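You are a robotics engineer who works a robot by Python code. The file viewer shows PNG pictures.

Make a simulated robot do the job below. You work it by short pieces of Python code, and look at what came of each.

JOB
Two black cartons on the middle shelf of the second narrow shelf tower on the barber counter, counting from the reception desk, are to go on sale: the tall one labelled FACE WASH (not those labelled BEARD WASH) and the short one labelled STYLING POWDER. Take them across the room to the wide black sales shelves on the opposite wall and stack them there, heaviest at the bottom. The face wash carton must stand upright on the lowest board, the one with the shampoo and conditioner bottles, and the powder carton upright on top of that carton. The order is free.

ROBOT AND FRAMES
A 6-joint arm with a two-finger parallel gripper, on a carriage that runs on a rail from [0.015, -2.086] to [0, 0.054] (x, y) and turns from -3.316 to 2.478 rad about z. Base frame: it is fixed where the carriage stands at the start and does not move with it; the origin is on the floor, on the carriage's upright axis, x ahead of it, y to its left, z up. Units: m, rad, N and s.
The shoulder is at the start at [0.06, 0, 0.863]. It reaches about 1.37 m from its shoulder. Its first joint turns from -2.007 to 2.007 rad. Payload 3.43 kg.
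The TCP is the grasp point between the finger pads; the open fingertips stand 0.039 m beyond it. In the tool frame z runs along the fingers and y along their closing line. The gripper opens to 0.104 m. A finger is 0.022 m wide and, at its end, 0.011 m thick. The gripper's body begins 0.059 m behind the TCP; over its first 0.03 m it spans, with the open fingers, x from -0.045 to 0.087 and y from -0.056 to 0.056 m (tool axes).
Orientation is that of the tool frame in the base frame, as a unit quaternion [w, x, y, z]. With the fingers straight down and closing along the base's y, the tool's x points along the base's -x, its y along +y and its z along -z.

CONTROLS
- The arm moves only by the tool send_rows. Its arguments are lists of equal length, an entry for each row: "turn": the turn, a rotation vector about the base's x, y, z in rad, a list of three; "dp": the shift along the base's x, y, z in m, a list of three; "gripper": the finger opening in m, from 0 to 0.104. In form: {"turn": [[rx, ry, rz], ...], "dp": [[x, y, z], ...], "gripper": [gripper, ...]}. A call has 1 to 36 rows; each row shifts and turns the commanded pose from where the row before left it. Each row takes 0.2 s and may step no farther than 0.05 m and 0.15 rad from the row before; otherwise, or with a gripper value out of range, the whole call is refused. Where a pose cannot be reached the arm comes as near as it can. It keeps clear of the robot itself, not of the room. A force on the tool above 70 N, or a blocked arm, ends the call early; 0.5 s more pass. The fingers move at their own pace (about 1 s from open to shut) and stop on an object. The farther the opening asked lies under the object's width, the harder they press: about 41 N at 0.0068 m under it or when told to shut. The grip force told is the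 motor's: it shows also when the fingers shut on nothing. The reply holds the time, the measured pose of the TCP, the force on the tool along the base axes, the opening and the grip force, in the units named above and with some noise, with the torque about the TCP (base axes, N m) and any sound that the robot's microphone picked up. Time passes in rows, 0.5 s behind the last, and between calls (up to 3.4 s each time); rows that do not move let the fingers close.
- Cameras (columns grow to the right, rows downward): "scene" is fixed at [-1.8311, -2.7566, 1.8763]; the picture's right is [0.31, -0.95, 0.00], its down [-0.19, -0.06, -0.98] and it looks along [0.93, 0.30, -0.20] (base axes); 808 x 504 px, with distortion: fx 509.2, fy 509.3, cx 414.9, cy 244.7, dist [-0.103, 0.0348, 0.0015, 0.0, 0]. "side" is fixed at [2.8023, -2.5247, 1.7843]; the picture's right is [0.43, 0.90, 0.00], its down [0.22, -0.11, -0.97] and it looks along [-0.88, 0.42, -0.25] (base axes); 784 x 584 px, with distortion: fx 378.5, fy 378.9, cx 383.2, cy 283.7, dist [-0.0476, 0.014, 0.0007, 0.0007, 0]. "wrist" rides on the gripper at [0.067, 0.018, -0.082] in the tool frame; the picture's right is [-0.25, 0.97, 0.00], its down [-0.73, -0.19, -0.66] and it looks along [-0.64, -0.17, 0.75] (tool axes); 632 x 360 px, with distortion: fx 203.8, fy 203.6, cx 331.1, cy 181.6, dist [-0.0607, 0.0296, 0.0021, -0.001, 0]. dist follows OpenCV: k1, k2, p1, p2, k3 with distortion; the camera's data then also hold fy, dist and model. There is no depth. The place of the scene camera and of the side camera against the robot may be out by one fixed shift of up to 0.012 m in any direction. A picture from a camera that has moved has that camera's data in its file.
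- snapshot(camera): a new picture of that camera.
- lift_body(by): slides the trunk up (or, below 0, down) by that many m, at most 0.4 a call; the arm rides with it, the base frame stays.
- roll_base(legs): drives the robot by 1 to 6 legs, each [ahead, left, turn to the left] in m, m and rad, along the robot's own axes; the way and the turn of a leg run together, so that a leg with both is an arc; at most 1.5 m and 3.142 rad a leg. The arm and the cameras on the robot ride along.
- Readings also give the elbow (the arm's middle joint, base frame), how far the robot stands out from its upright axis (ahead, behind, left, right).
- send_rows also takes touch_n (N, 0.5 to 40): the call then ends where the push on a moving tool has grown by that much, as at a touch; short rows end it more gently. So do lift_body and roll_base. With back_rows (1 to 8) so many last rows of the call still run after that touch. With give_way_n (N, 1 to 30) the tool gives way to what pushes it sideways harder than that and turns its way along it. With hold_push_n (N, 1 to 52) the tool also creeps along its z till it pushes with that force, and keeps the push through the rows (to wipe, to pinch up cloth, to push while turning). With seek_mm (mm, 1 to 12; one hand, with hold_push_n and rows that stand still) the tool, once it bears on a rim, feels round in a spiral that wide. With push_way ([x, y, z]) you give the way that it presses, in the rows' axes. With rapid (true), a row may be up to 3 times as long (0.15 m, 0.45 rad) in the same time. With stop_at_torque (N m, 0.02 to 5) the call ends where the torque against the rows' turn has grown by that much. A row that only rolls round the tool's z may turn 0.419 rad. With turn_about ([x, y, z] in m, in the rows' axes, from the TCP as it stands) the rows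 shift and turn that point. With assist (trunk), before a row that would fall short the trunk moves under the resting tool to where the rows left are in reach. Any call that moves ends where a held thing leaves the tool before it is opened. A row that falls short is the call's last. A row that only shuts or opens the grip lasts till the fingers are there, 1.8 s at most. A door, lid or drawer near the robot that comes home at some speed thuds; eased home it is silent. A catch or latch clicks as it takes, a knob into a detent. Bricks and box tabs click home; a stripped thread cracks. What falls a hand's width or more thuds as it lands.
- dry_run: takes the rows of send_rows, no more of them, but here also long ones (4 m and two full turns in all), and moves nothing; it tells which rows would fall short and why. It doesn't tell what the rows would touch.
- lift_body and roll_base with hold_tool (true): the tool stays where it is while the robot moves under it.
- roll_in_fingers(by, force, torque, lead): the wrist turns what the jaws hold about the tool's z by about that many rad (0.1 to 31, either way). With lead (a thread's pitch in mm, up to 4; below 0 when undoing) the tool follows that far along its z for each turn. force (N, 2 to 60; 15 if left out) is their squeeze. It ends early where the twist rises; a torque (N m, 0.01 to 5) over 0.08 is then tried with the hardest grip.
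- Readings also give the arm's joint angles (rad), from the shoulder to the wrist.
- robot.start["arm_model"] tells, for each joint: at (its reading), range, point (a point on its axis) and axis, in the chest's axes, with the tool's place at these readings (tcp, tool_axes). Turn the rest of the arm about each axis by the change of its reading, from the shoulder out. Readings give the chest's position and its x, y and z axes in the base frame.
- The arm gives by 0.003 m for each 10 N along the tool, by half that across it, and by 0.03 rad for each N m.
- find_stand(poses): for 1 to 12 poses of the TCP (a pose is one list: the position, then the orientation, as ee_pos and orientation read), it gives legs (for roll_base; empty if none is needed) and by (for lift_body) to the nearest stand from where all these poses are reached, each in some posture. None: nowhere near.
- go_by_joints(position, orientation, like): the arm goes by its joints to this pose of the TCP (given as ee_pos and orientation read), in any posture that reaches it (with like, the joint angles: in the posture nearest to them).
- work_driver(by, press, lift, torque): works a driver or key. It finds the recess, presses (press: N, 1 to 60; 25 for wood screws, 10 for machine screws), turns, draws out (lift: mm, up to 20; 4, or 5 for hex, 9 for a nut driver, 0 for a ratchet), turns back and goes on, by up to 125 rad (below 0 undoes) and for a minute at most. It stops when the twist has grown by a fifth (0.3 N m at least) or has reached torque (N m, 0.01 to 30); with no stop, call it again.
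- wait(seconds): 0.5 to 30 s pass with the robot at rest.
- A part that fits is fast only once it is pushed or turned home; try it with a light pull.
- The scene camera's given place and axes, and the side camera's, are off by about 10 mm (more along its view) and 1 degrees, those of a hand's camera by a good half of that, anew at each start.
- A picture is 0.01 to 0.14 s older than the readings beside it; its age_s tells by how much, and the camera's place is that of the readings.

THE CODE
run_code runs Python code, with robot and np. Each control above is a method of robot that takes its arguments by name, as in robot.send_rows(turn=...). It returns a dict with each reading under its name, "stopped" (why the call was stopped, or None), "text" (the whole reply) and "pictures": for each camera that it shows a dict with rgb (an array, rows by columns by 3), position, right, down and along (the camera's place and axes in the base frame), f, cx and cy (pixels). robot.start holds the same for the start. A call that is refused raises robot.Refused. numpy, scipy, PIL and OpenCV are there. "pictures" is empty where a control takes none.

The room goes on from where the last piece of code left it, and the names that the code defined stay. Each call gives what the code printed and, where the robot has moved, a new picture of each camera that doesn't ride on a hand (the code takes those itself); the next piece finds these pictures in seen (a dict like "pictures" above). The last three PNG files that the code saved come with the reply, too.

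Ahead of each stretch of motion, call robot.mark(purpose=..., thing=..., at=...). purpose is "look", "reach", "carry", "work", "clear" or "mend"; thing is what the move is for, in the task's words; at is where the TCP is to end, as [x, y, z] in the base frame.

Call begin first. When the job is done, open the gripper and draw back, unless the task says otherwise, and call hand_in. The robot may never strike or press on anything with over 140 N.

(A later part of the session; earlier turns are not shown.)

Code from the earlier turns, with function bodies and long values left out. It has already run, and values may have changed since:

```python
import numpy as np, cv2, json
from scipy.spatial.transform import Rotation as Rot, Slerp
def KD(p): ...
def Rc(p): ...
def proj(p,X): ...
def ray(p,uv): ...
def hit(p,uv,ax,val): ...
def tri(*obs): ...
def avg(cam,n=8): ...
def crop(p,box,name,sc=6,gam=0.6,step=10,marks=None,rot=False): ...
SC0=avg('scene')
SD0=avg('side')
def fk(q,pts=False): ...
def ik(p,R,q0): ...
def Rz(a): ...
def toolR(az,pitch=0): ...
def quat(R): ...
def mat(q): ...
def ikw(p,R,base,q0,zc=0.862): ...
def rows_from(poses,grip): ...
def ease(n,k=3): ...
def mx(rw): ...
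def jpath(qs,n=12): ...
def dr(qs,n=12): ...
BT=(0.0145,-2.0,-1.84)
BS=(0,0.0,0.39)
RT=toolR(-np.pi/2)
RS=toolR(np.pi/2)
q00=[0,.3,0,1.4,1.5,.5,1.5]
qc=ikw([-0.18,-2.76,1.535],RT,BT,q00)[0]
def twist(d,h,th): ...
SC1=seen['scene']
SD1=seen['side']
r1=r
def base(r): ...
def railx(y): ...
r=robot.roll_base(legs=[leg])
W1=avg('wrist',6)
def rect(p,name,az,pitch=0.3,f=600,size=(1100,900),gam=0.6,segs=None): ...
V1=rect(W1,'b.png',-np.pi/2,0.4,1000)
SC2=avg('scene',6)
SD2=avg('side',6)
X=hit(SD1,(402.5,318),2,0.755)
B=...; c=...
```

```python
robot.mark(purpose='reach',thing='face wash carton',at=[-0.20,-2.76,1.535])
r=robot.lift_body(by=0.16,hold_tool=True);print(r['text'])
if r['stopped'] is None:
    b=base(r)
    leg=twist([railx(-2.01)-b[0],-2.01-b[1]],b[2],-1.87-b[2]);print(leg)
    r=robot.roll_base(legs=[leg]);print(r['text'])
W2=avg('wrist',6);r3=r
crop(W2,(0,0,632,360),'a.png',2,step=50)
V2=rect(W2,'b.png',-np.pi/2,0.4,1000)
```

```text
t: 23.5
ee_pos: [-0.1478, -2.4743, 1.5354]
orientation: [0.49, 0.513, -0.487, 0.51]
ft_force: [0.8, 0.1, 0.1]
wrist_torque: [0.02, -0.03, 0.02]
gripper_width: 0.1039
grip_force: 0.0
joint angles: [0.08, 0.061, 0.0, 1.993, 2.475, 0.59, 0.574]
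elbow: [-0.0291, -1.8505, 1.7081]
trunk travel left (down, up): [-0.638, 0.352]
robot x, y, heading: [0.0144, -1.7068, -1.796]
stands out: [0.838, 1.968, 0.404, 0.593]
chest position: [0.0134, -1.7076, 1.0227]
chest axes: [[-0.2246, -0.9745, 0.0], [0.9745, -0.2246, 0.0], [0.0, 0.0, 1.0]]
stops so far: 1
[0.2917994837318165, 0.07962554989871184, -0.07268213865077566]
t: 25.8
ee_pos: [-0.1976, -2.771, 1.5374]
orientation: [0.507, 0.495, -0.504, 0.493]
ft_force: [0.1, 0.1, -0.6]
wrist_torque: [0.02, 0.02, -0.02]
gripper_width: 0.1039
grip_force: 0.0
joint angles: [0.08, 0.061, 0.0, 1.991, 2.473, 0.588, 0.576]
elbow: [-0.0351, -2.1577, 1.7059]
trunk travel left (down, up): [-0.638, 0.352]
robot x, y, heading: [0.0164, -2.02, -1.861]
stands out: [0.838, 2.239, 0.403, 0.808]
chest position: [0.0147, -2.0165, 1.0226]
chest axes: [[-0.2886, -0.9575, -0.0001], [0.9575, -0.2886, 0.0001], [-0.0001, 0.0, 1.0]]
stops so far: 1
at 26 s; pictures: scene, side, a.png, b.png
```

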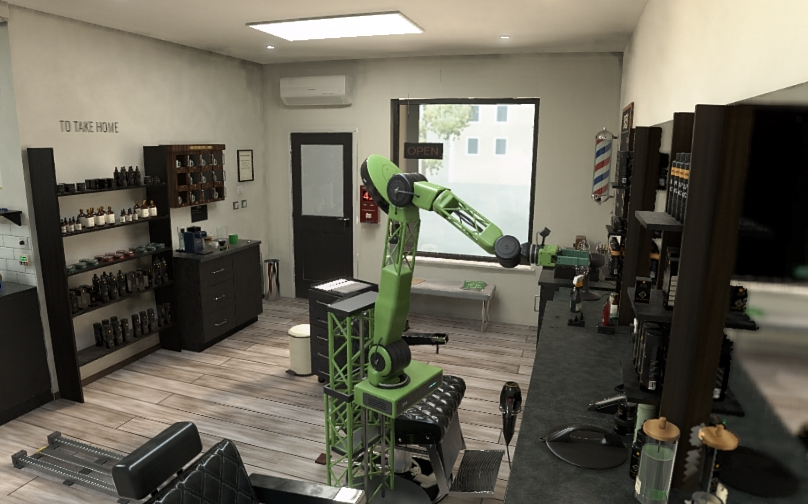

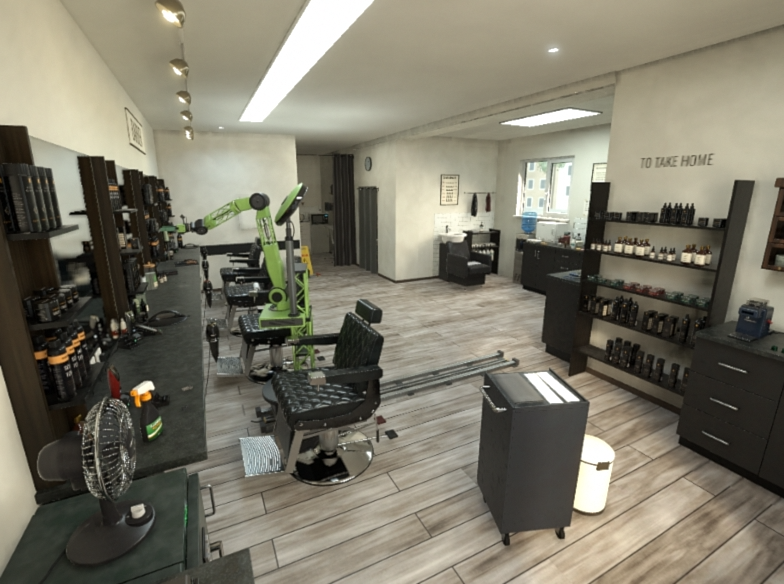

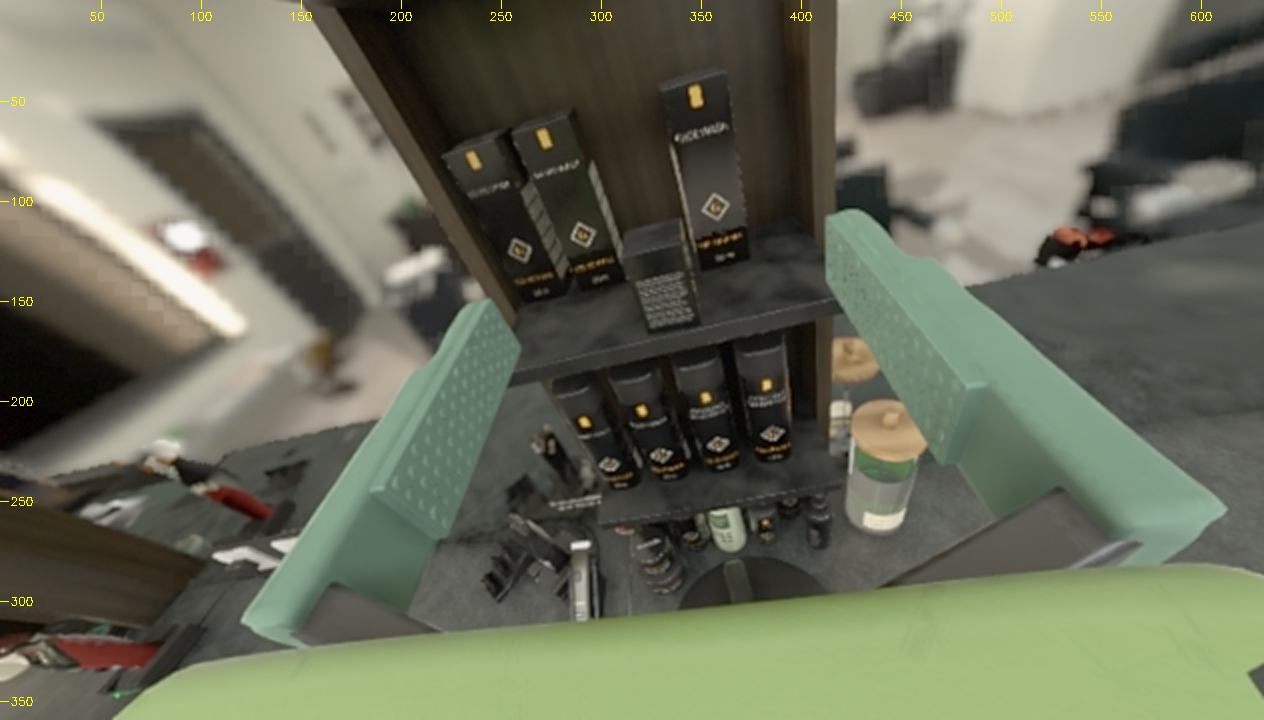

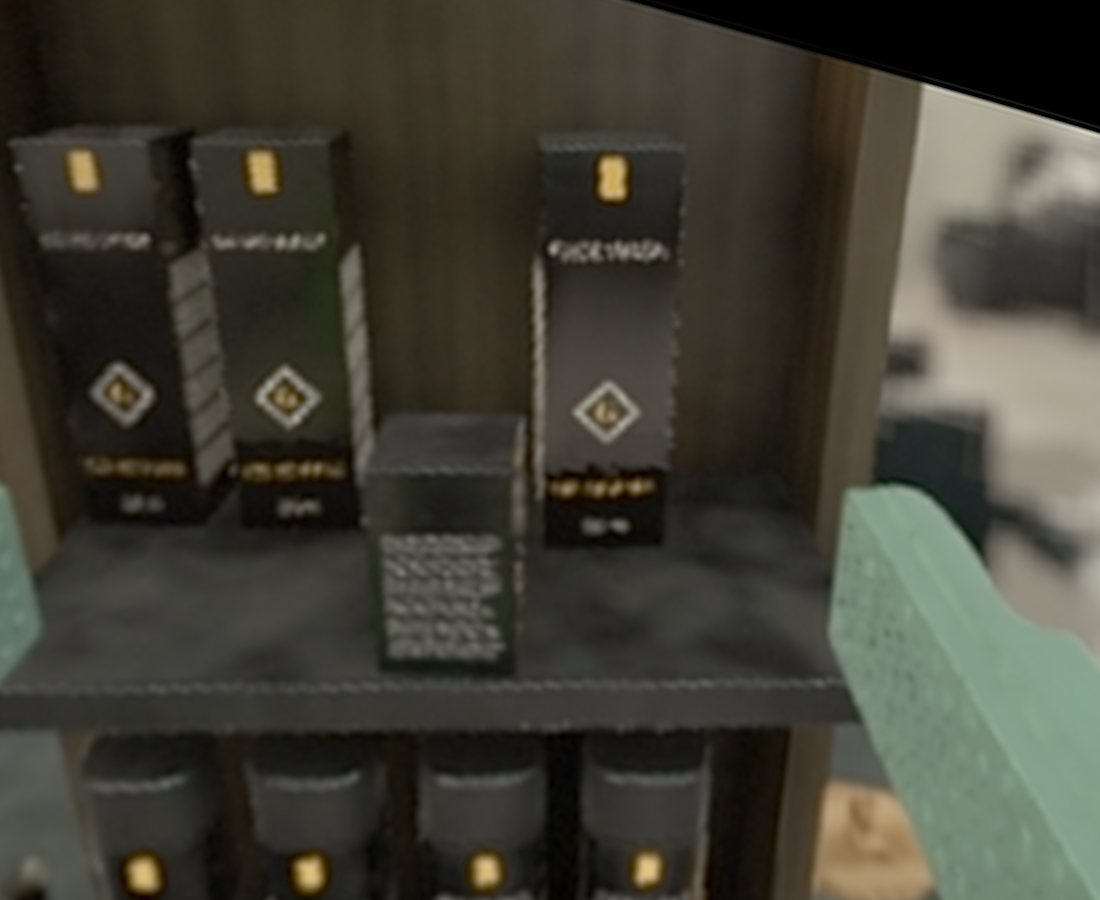

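```python
pts={'fw bl':((608,331),(546,546)),'fw br':((676,330),(661,545)),'fw tl':((610,92),(541,148)),'fw tr':((692,92),(685,147)),'fw logo':((651,110),(612,179)),'fw dia':((645,247),(606,411)),
'pw bl':((532,366),(383,674)),'pw br':((596,366),(513,673)),'pw tl':((527,252),(365,470)),'pw tr':((597,252),(513,469)),'b1 dia':((359,242),(122,395)),'b2 dia':((457,243),(286,397)),'b1 logo':((352,108),(84,171)),'b2 logo':((453,108),(262,171)),
'low1':((371,526),(146,874)),'low2':((468,526),(309,873)),'low3':((572,525),(485,871)),'low4':((667,524),(647,870))}
for n,(a,b) in pts.items(): print(n,*tri((V1,a),(V2,b)))
print('with scene: pw br',tri((V2,(513,673)),(SC0,(634,301.5))),'pw tr',tri((V2,(513,469)),(SC0,(636,279.7))),'pw back tr',tri((V2,(525,414)),(SC0,(651,280.5))),'fw br',tri((V2,(661,545)),(SC0,(666.5,310))),'fw tr',tri((V2,(685,147)),(SC0,(670.5,260.5))))
for z in (1.41,1.415,1.42):
    print(z,[hit(V2,uv,2,z) for uv in [(546,546),(661,545),(383,674),(513,673),(20,688),(830,684),(830,570),(790,478)]])
print(W2['position'],W1['position'])
V2b=rect(W2,'b.png',-np.pi/2,0.2,600)
SC3=avg('scene',6);crop(SC3,(480,200,700,330),'a.png',6,marks=proj(SC3,[r['ee_pos'],W2['position']]))
```

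```text
fw bl [-0.2093 -3.0319  1.4191] [0.0017, 0.0017]
fw br [-0.2536 -3.0277  1.4214] [0.0015, 0.0015]
fw tl [-0.2082 -3.0623  1.5657] [0.0017, 0.0017]
fw tr [-0.2543 -3.0186  1.5694] [0.0011, 0.0011]
fw logo [-0.2325 -3.0396  1.5572] [0.0014, 0.0014]
fw dia [-0.2316 -3.0328  1.4747] [0.0015, 0.0015]
pw bl [-0.1603 -2.9418  1.424 ] [0.0016, 0.0016]
pw br [-0.1985 -2.9429  1.4237] [0.0028, 0.0028]
pw tl [-0.1576 -2.9527  1.4874] [0.0017, 0.0017]
pw tr [-0.1987 -2.9553  1.4867] [0.0032, 0.0032]
b1 dia [-0.0421 -3.0619  1.4713] [0.0014, 0.0014]
b2 dia [-0.1081 -3.0578  1.4717] [0.0012, 0.0012]
b1 logo [-0.0435 -3.0613  1.557 ] [0.0006, 0.0006]
b2 logo [-0.1077 -3.0624  1.5569] [0.0006, 0.0006]
low1 [-0.051  -2.9878  1.2964] [0.0018, 0.0018]
low2 [-0.1158 -2.9874  1.297 ] [0.0016, 0.0016]
low3 [-0.1854 -2.9869  1.2984] [0.0015, 0.0015]
low4 [-0.2488 -2.9853  1.3002] [0.0017, 0.0017]
with scene: pw br (array([-0.2022, -2.9496,  1.4072]), [0.009, 0.009]) pw tr (array([-0.2035, -2.9479,  1.4788]), [0.0092, 0.0092]) pw back tr (array([-0.2059, -2.9908,  1.48  ]), [0.0087, 0.0087]) fw br (array([-0.2584, -3.0365,  1.4063]), [0.0091, 0.0091]) fw tr (array([-0.2588, -3.03  ,  1.5586]), [0.0096, 0.0096])
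1.41 [array([-0.2109, -3.0477,  1.41  ]), array([-0.2577, -3.0486,  1.41  ]), array([-0.158 , -2.9603,  1.41  ]), array([-0.2004, -2.9608,  1.41  ]), array([-0.0432, -2.9528,  1.41  ]), array([-0.3025, -2.9549,  1.41  ]), array([-0.3214, -3.0282,  1.41  ]), array([-0.3249, -3.1143,  1.41  ])]
1.415 [array([-0.2109, -3.0385,  1.415 ]), array([-0.2566, -3.0393,  1.415 ]), array([-0.1594, -2.9533,  1.415 ]), array([-0.2007, -2.9538,  1.415 ]), array([-0.0476, -2.946 ,  1.415 ]), array([-0.3002, -2.948 ,  1.415 ]), array([-0.3186, -3.0194,  1.415 ]), array([-0.322 , -3.1034,  1.415 ])]
1.42 [array([-0.211 , -3.0292,  1.42  ]), array([-0.2554, -3.03  ,  1.42  ]), array([-0.1608, -2.9463,  1.42  ]), array([-0.201 , -2.9468,  1.42  ]), array([-0.0519, -2.9392,  1.42  ]), array([-0.2978, -2.9412,  1.42  ]), array([-0.3158, -3.0107,  1.42  ]), array([-0.3191, -3.0924,  1.42  ])]
[-0.2125 -2.6882  1.6044] [-0.1692 -2.3916  1.6048]
at 26 s; pictures: b.png, a.png
```

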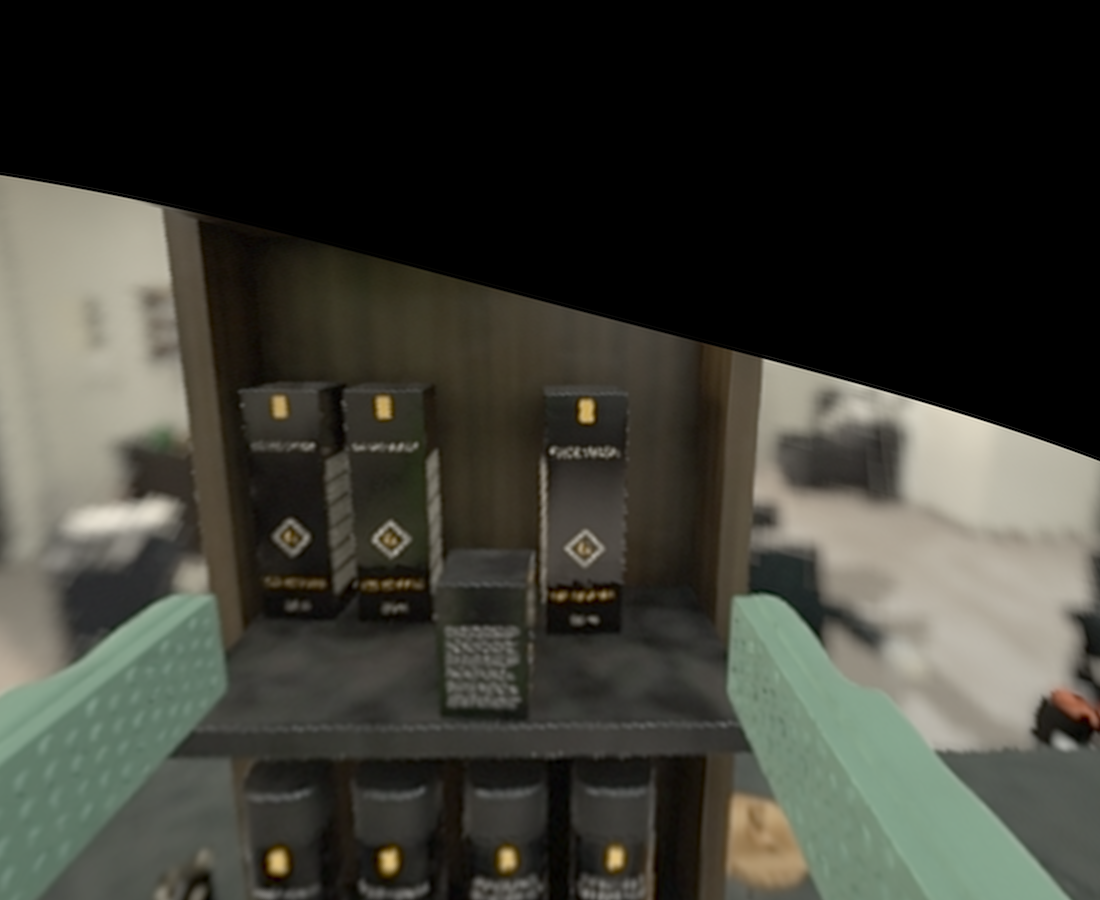

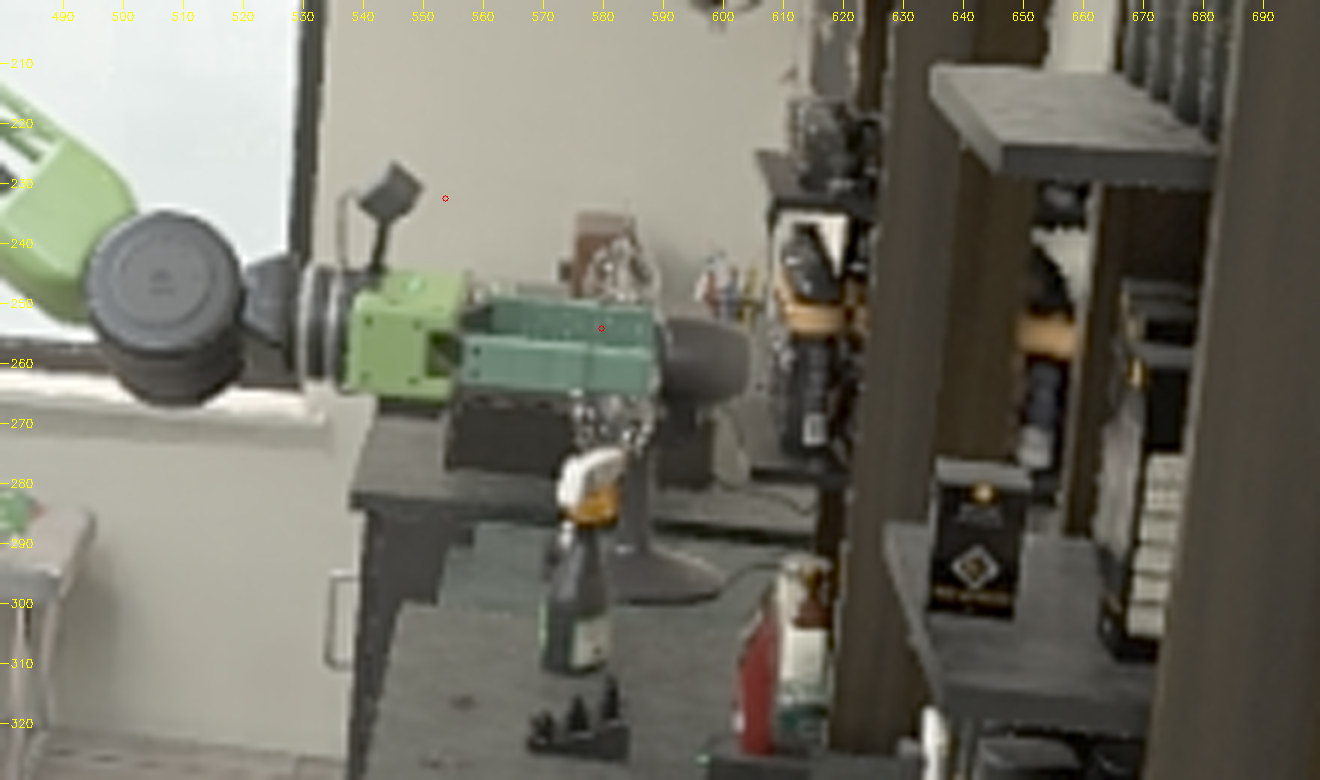

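```python
def pose(r): return np.array(r['ee_pos']),mat(r['orientation'])
p_,R_=pose(r)
tips=np.array([[.011,-.052,.039],[-.011,-.052,.039],[.011,.052,.039],[-.011,.052,.039]])
print(proj(W2,tips@R_.T+p_))
crop(W2,(170,90,510,290),'c.png',4,marks=proj(W2,tips@R_.T+p_))
print('top shelf under',hit(SC3,(646,229),0,-0.316),'cam top',hit(SC3,(545,226.5),0,-0.215),'finger near mid',hit(SC3,(589,261),0,-0.26),'body bottom',hit(SC3,(554,266.5),0,-0.275),'powder top',hit(SC3,(636,279.7),0,-0.2))
def line(p0,R0,p1,R1,n,k=2):
    sl=Slerp([0,1],Rot.from_matrix([R0,R1]))
    return [(np.array(p0)+(np.array(p1)-p0)*t,sl(min(t,1)).as_matrix()) for t in ease(n,k)]
robot.mark(purpose='reach',thing='face wash carton',at=[-0.234,-3.052,1.532])
cmd=(np.array([-0.234,-2.93,1.532]),RT)
rw=rows_from(line(p_,R_,*cmd,6),np.linspace(0.1,0.08,6));print(mx(rw))
d=robot.dry_run(**rw)['text'];print(d)
if d.startswith('every'):
    r=robot.send_rows(**rw);print(r['text'])
W3=avg('wrist',6);r4=r
V3=rect(W3,'b.png',-np.pi/2,0.6,600)
SC4=avg('scene',4);crop(SC4,(520,200,700,330),'a.png',6,marks=proj(SC4,[r['ee_pos']]))
```

```text
[[254.1178 144.5507]
 [268.2566 169.0787]
 [409.8323 106.8532]
 [410.345  138.0506]]
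top shelf under [-0.316  -2.9465  1.6464] cam top [-0.215  -2.6603  1.6226] finger near mid [-0.26   -2.7988  1.5314] body bottom [-0.275  -2.6968  1.5103] powder top [-0.2    -2.9449  1.4691]
(np.float64(0.03709152183094635), np.float64(0.0053566209017026425))
every row is in reach
t: 27.5
ee_pos: [-0.2333, -2.9324, 1.5325]
orientation: [0.502, 0.5, -0.501, 0.497]
ft_force: [0.0, -0.8, -0.6]
wrist_torque: [-0.03, -0.01, -0.02]
gripper_width: 0.0798
grip_force: 0.1
joint angles: [0.051, 0.29, 0.0, 1.686, 2.412, 0.52, 0.656]
elbow: [-0.0833, -2.3048, 1.6703]
joints allow a turn about the tool's z of: [2.269, -3.665]
trunk travel left (down, up): [-0.638, 0.352]
robot x, y, heading: [0.0164, -2.0205, -1.861]
stands out: [0.995, 2.239, 0.404, 0.809]
chest position: [0.0149, -2.0169, 1.0226]
chest axes: [[-0.2886, -0.9575, 0.0001], [0.9575, -0.2886, 0.0], [0.0001, 0.0001, 1.0]]
stops so far: 1
at 27 s; pictures: scene, side, c.png, b.png, a.png
```

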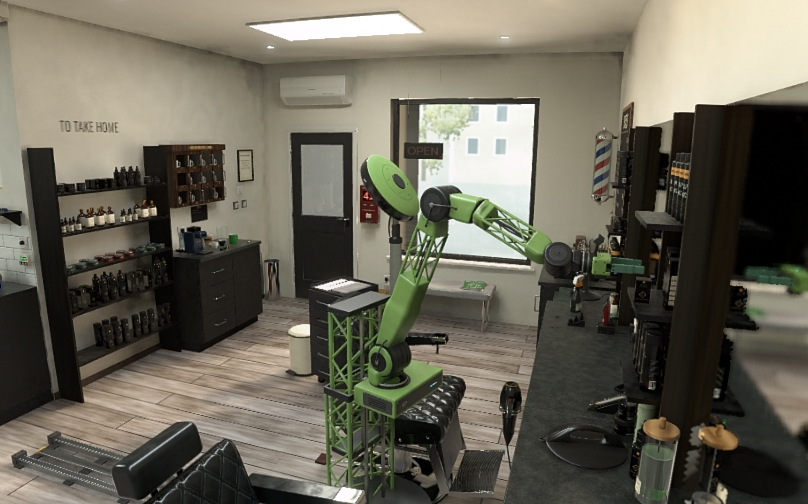

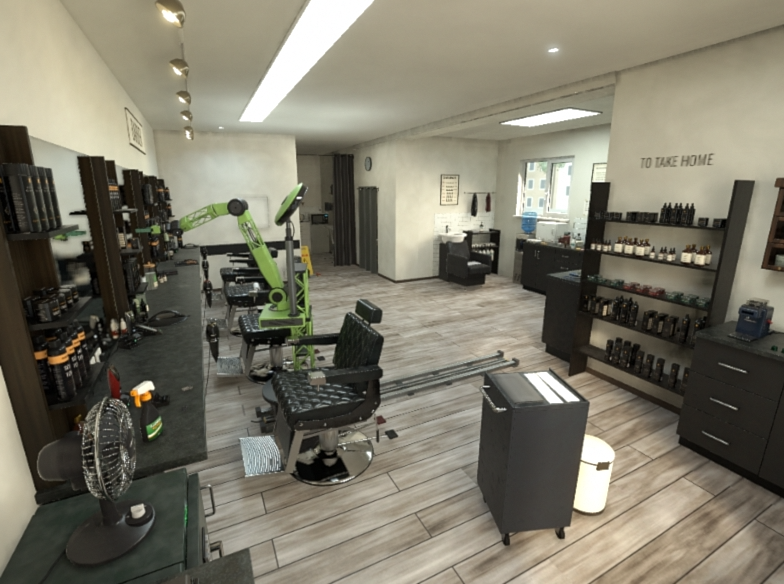

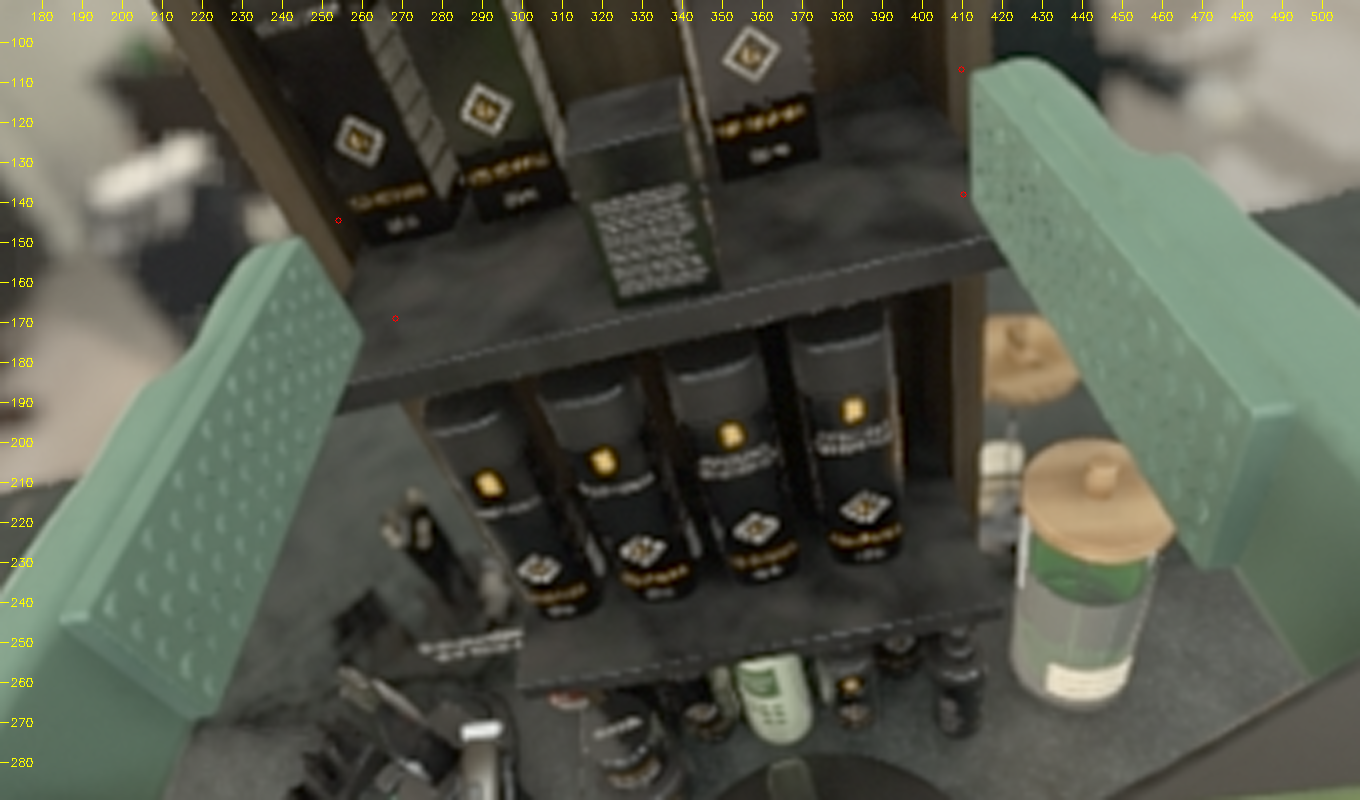

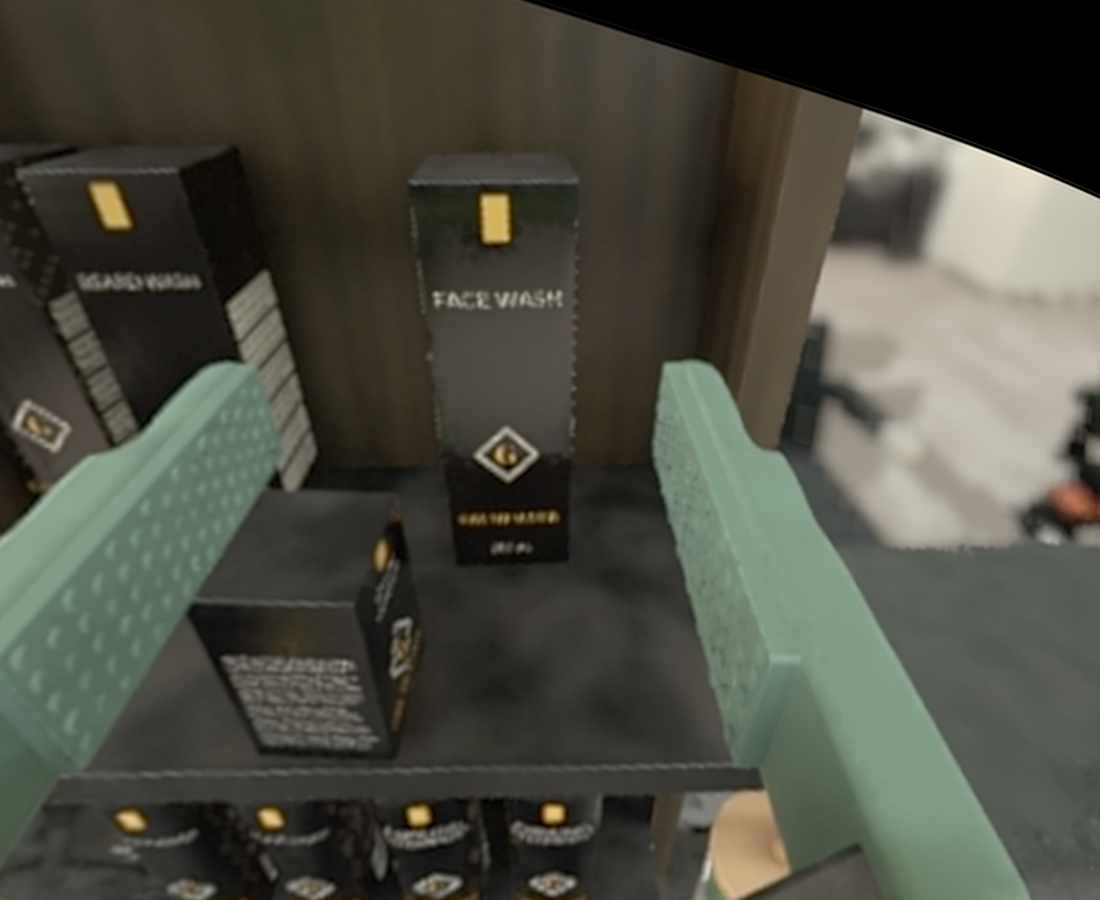

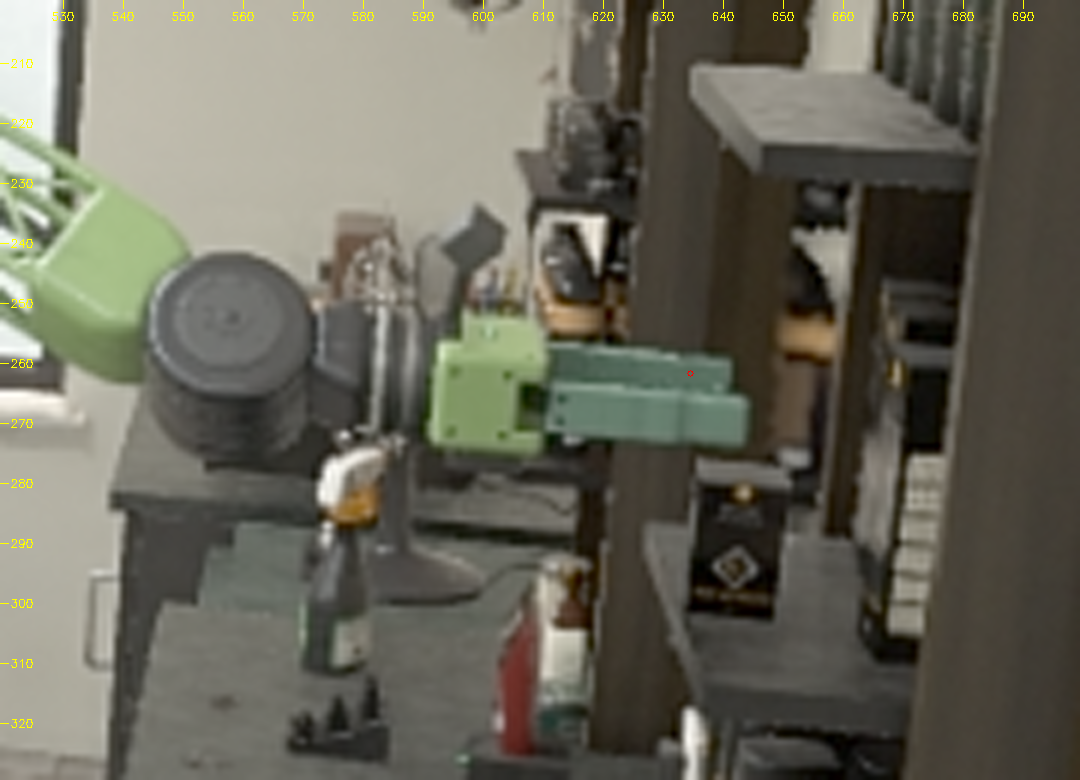

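```python
p3={'fw bl':(458,563),'fw br':(568,561),'fw tl':(410,182),'fw tr':(578,181),'fw logo':(495,218),'fw dia':(506,454),'pw bl':(262,754),'pw br':(394,757),'pw tr':(357,603),'b2 logo':(111,205),'b2 dia':(41,426),'low1':(131,820),'low2':(271,818),'low3':(418,815),'low4':(552,813)}
for n,c in p3.items(): print(n,*tri((V2,pts[n][1]),(V3,c)),*tri((V1,pts[n][0]),(V2,pts[n][1]),(V3,c)))
print('fw back top',hit(V3,(432,154),2,1.567),hit(V3,(567,154),2,1.567),'pw back tr',tri((V2,(525,414)),(V3,(398,494))))
print('back wall',hit(V3,(620,467),2,1.417))
# finger tips seen in hand camera: where must they be for a gap equal to the opening
p_,R_=pose(r)
for zt in (0.039,0.034,0.030):
    print(zt,[hit(V3,uv,1,p_[1]-zt)-p_ for uv in [(255,368),(280,455),(664,365),(654,455)]])
```

```text
fw bl [-0.2114 -3.0293  1.4197] [0.0005, 0.0005] [-0.21   -3.0306  1.4192] [0.0026, 0.0009, 0.0017]
fw br [-0.2567 -3.0314  1.4189] [0.0011, 0.0011] [-0.2552 -3.0303  1.4201] [0.0029, 0.0004, 0.0026]
fw tl [-0.2097 -3.0352  1.5666] [0.0006, 0.0006] [-0.2079 -3.0425  1.5665] [0.0026, 0.0015, 0.0018]
fw tr [-0.2577 -3.0327  1.5673] [0.0007, 0.0007] [-0.2568 -3.0329  1.5678] [0.002, 0.0004, 0.0016]
fw logo [-0.2337 -3.034   1.5569] [0.0005, 0.0005] [-0.2328 -3.0372  1.5569] [0.0021, 0.0008, 0.0015]
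fw dia [-0.2335 -3.0292  1.4753] [0.0007, 0.0007] [-0.2323 -3.0308  1.4748] [0.0025, 0.0007, 0.0019]
pw bl [-0.1606 -2.9495  1.4174] [0.0005, 0.0005] [-0.1606 -2.9476  1.4208] [0.0027, 0.0014, 0.0019]
pw br [-0.2017 -2.9478  1.4189] [0.0008, 0.0008] [-0.2    -2.9469  1.4212] [0.0044, 0.0015, 0.003]
pw tr [-0.2028 -2.948   1.4881] [0.001, 0.001] [-0.2001 -2.9503  1.4873] [0.0048, 0.0019, 0.0033]
b2 logo [-0.1118 -3.0487  1.5574] [0.0006, 0.0006] [-0.1094 -3.0528  1.5572] [0.0014, 0.0012, 0.0012]
b2 dia [-0.1308 -2.9695  1.5132] [0.0106, 0.0106] [-0.1164 -2.9906  1.4972] [0.0114, 0.0113, 0.016]
low1 [-0.0556 -2.982   1.3011] [0.0002, 0.0002] [-0.0525 -2.9842  1.2984] [0.0025, 0.0016, 0.0015]
low2 [-0.1189 -2.9838  1.2994] [0.0008, 0.0008] [-0.117  -2.9852  1.2979] [0.0026, 0.0009, 0.002]
low3 [-0.1876 -2.9851  1.2993] [0.0006, 0.0006] [-0.1863 -2.9859  1.2987] [0.0025, 0.0007, 0.0018]
low4 [-0.2509 -2.9858  1.2993] [0.0003, 0.0003] [-0.2496 -2.9858  1.2997] [0.0025, 0.001, 0.0015]
fw back top [-0.2091 -3.0797  1.567 ] [-0.2561 -3.0797  1.567 ] pw back tr (array([-0.205 , -2.9875,  1.4899]), [0.0006, 0.0006])
back wall [-0.2865 -3.1008  1.417 ]
0.039 [array([ 0.0497, -0.039 ,  0.0062]), array([ 0.0502, -0.039 , -0.0178]), array([-0.0426, -0.039 ,  0.0069]), array([-0.0427, -0.039 , -0.0178])]
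0.034 [array([ 0.047 , -0.034 ,  0.0087]), array([ 0.0474, -0.034 , -0.0143]), array([-0.0415, -0.034 ,  0.0094]), array([-0.0417, -0.034 , -0.0143])]
0.03 [array([ 0.0448, -0.03  ,  0.0107]), array([ 0.0452, -0.03  , -0.0115]), array([-0.0407, -0.03  ,  0.0114]), array([-0.0408, -0.03  , -0.0115])]
at 27 s; pictures: none, as the robot has not moved
```

```python
def go(poses,grip,check=True,**kw):
    global r,cmd
    rw=rows_from(poses,grip);m=mx(rw);assert m[0]<=0.05 and m[1]<=0.15,m
    if check:
        d=robot.dry_run(**rw)['text'];assert d.startswith('every'),d
    r=robot.send_rows(**rw,**kw);print(r['text'])
    cmd=poses[-1] if r['stopped'] is None else pose(r)
    return r
robot.mark(purpose='reach',thing='face wash carton',at=[-0.2355,-3.056,1.531])
g1=np.array([-0.2355,-3.056,1.531])
ps=line(*cmd,g1,RT,6)
ps+= [ps[-1]]*2
go(ps,[0.08,0.08,0.08,0.08,0.075,0.07,0.06,0.041])
W4=avg('wrist',4);r5=r
V4=rect(W4,'b.png',-np.pi/2,0.6,400)
SC5=avg('scene',4);crop(SC5,(560,200,720,330),'a.png',6)
```

```text
t: 30.4
ee_pos: [-0.2348, -3.0552, 1.5318]
orientation: [0.5, 0.5, -0.5, 0.5]
ft_force: [0.1, -0.1, 0.1]
mean force: [0.01, 0.19, -0.09]
wrist_torque: [-0.01, -0.01, -0.01]
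gripper_width: 0.0479
grip_force: 39.5
joint angles: [0.002, 0.457, 0.0, 1.408, 2.334, 0.412, 0.761]
elbow: [-0.104, -2.4071, 1.6233]
joints allow a turn about the tool's z of: [2.269, -3.665]
trunk travel left (down, up): [-0.638, 0.352]
robot x, y, heading: [0.0156, -2.0182, -1.862]
stands out: [1.103, 2.24, 0.404, 0.809]
chest position: [0.0137, -2.0184, 1.0235]
chest axes: [[-0.2886, -0.9575, 0.0], [0.9575, -0.2886, 0.0], [0.0, 0.0, 1.0]]
stops so far: 1
at 30 s; pictures: scene, side, b.png, a.png
```

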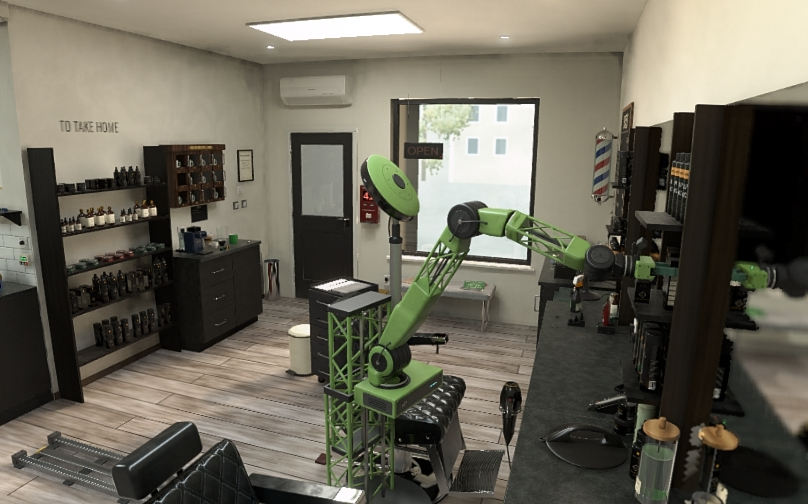

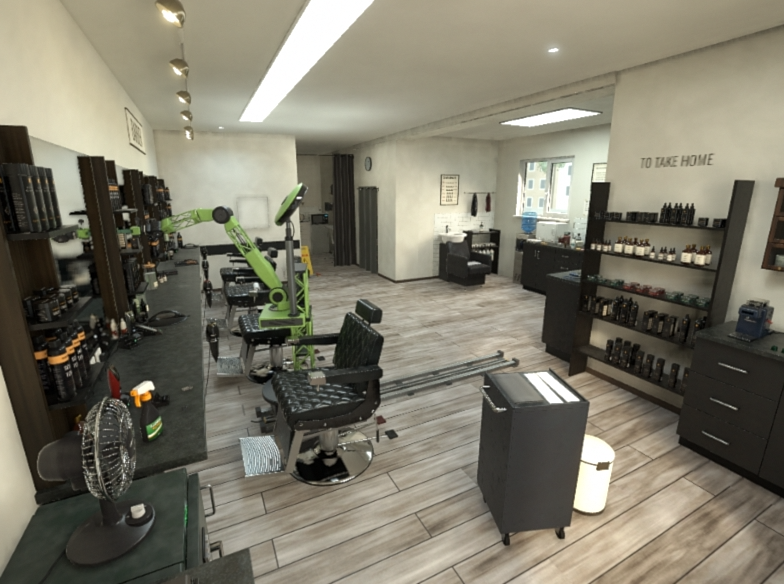

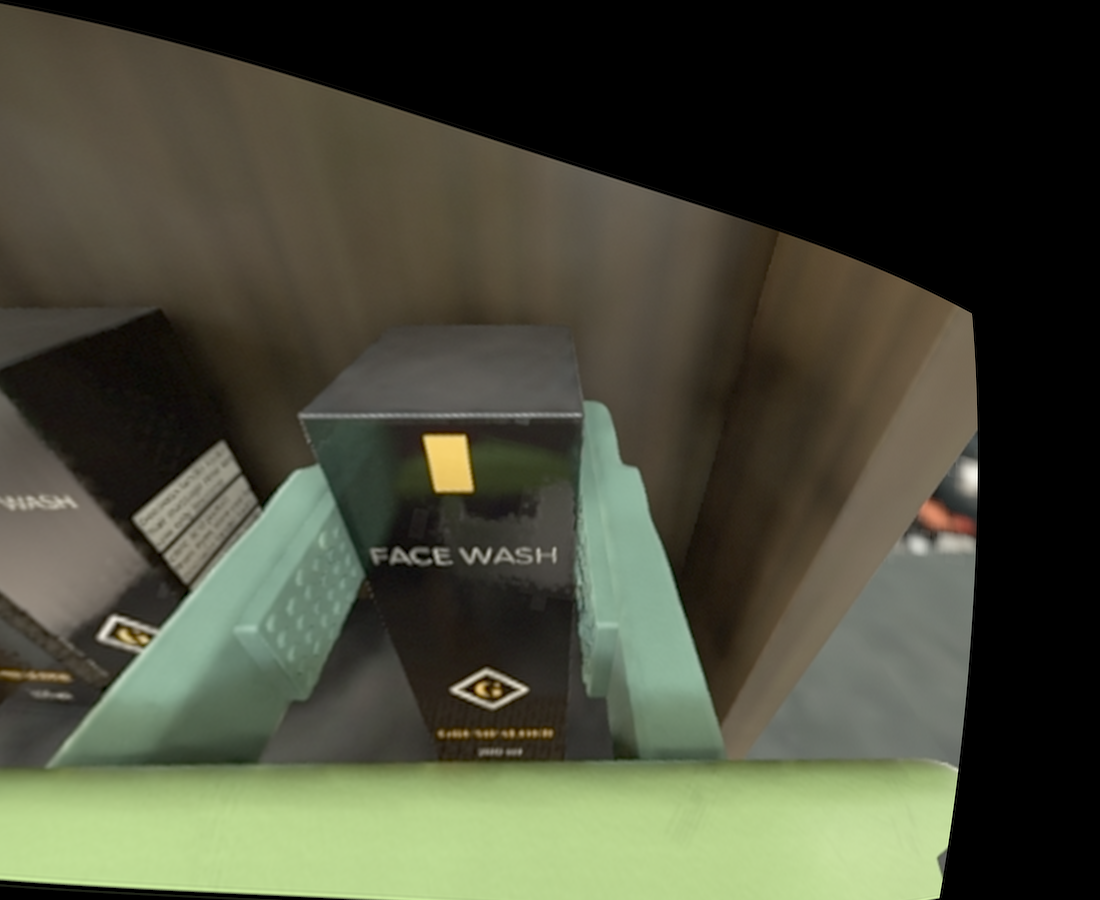

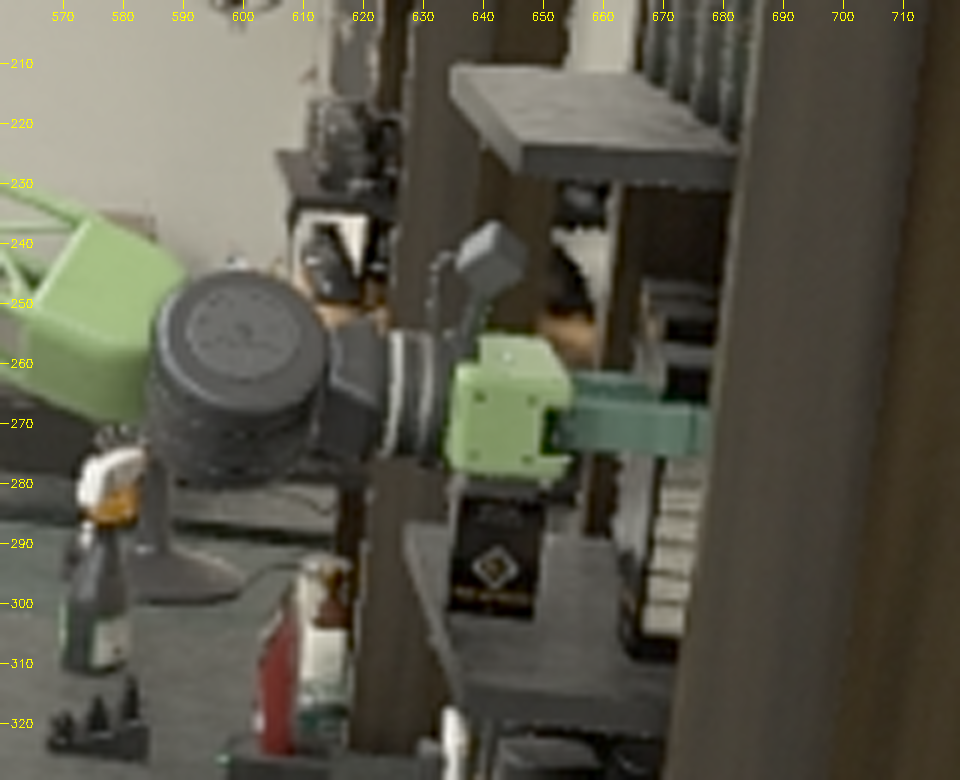

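```python
robot.mark(purpose='carry',thing='face wash carton',at=[0.73,0.63,0.41])
way=[g1,[-0.237,-3.056,1.537],[-0.246,-3.053,1.542],[-0.255,-3.040,1.543],[-0.258,-3.015,1.543],[-0.258,-2.98,1.544],[-0.258,-2.94,1.545],[-0.258,-2.90,1.545],[-0.255,-2.865,1.545],[-0.25,-2.84,1.545],[-0.247,-2.828,1.545]]
go([(np.array(w),RT) for w in way],0.041)
W5=avg('wrist',4);r6=r
V5=rect(W5,'b.png',-np.pi/2,0.6,400)
SC6=avg('scene',4);crop(SC6,(540,200,720,330),'a.png',6)
```

```text
t: 32.9
ee_pos: [-0.2429, -2.8282, 1.5439]
orientation: [-0.5, -0.501, 0.501, -0.498]
ft_force: [0.0, -0.4, -2.4]
wrist_torque: [0.0, 0.01, 0.01]
gripper_width: 0.0479
grip_force: 39.3
joint angles: [0.127, 0.157, 0.0, 1.85, 2.328, 0.592, 0.717]
elbow: [-0.067, -2.2169, 1.6996]
joints allow a turn about the tool's z of: [2.269, -3.665]
trunk travel left (down, up): [-0.638, 0.352]
robot x, y, heading: [0.0156, -2.0182, -1.862]
stands out: [0.889, 2.24, 0.404, 0.809]
chest position: [0.0137, -2.0185, 1.0235]
chest axes: [[-0.2886, -0.9575, -0.0001], [0.9575, -0.2886, 0.0], [0.0, -0.0001, 1.0]]
stops so far: 1
at 33 s; pictures: scene, side, b.png, a.png
```

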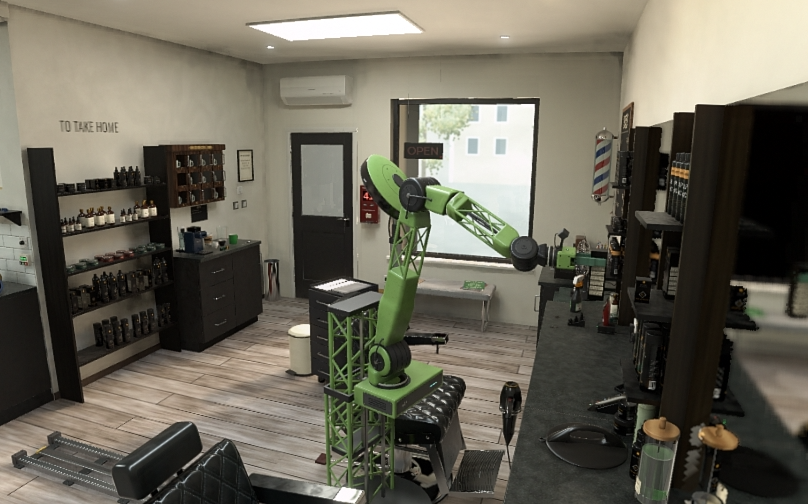

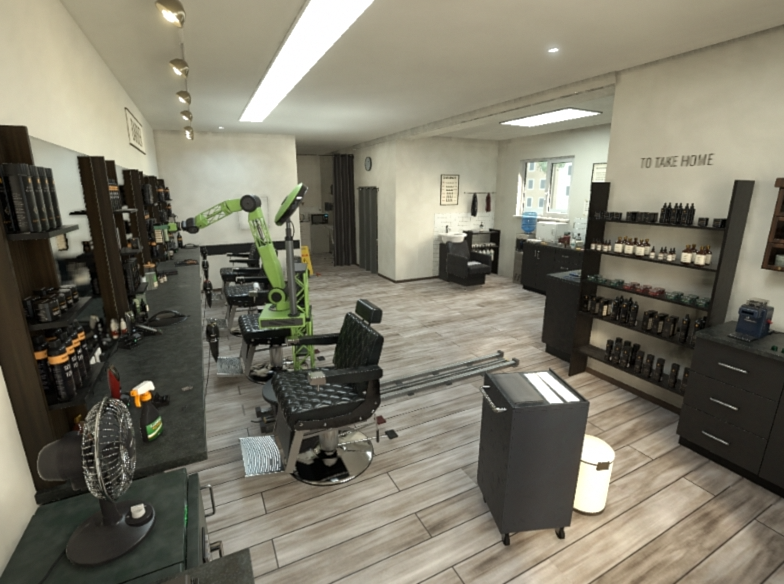

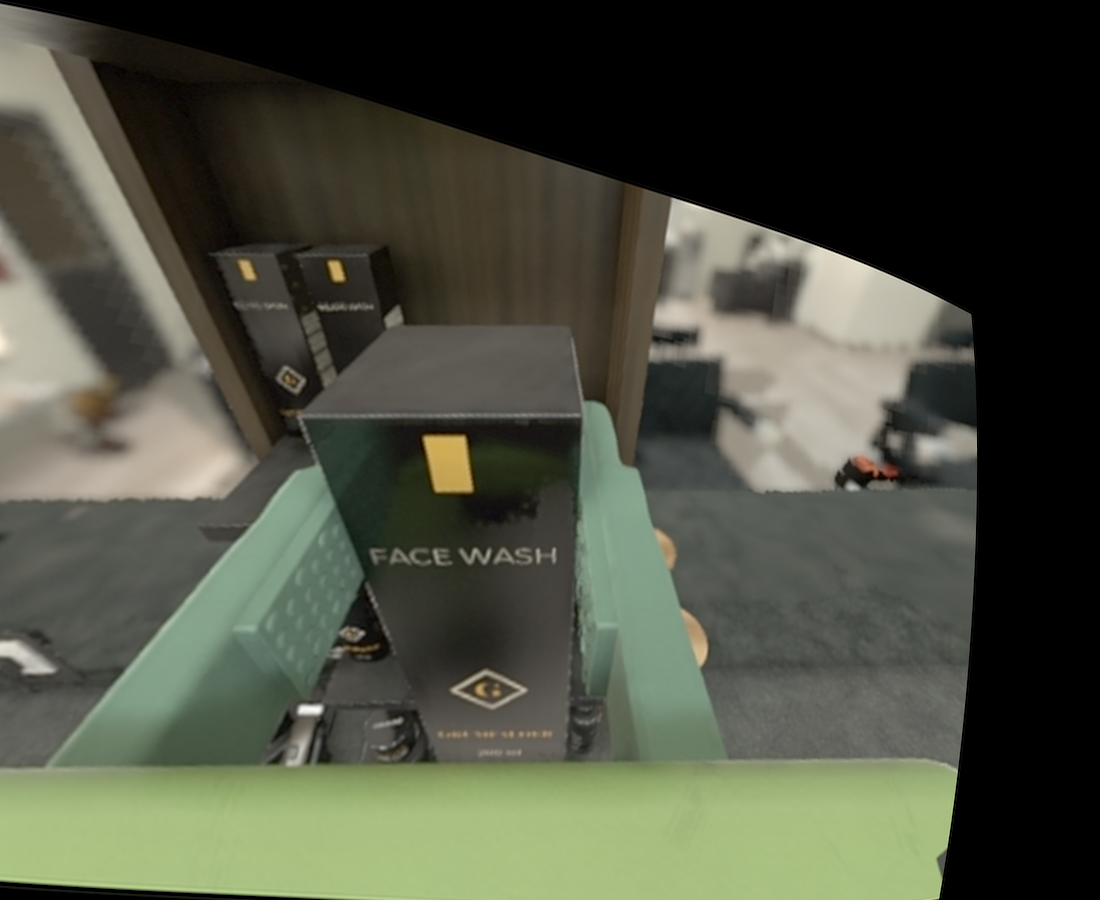

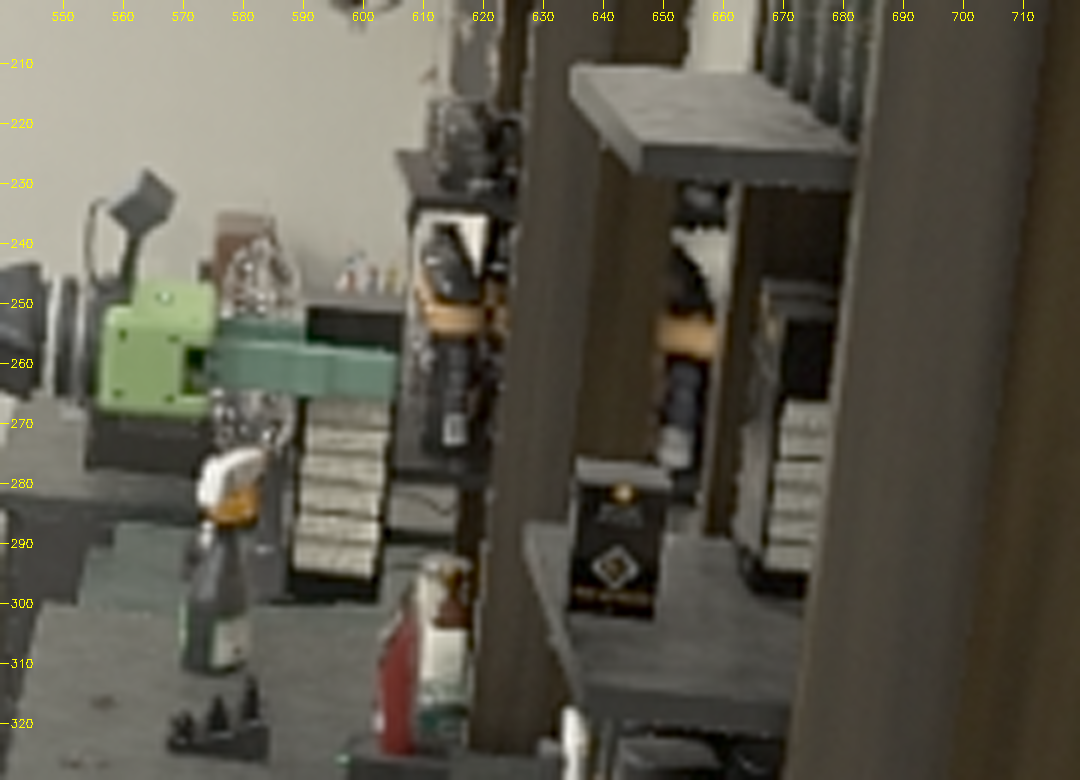

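```python
b=base(r)
l1=twist([railx(-1.12)-b[0],-1.12-b[1]],b[2],0)
l2=twist([railx(0)-railx(-1.12),1.12],b[2],0.46-b[2]);print(l1,l2)
r=robot.roll_base(legs=[l1,l2]);print(r['text'])
W6=avg('wrist',2);r7=r
crop(W6,(0,0,632,360),'a.png',2,step=50)
```

```text
[-0.8586935048508598, -0.26453288429745697, 0.0] [-0.9231242218427308, 1.076638256772489, 2.323546124919672]
t: 44.4
ee_pos: [0.7746, 0.3617, 1.5445]
orientation: [-0.252, 0.661, 0.254, 0.659]
ft_force: [0.2, -1.0, -2.1]
wrist_torque: [-0.04, 0.04, 0.01]
gripper_width: 0.0479
grip_force: 39.5
joint angles: [0.126, 0.157, 0.0, 1.85, 2.328, 0.593, 0.717]
elbow: [0.1993, 0.0819, 1.6973]
trunk travel left (down, up): [-0.638, 0.352]
robot x, y, heading: [-0.003, 0.01, 0.445]
stands out: [0.889, 1.101, 0.403, 2.164]
chest position: [0.0007, 0.0086, 1.0244]
chest axes: [[0.9039, 0.4277, 0.0001], [-0.4277, 0.9039, 0.0], [-0.0001, -0.0001, 1.0]]
stops so far: 1
cut short: leg 2
at 44 s; pictures: scene, side, a.png
```

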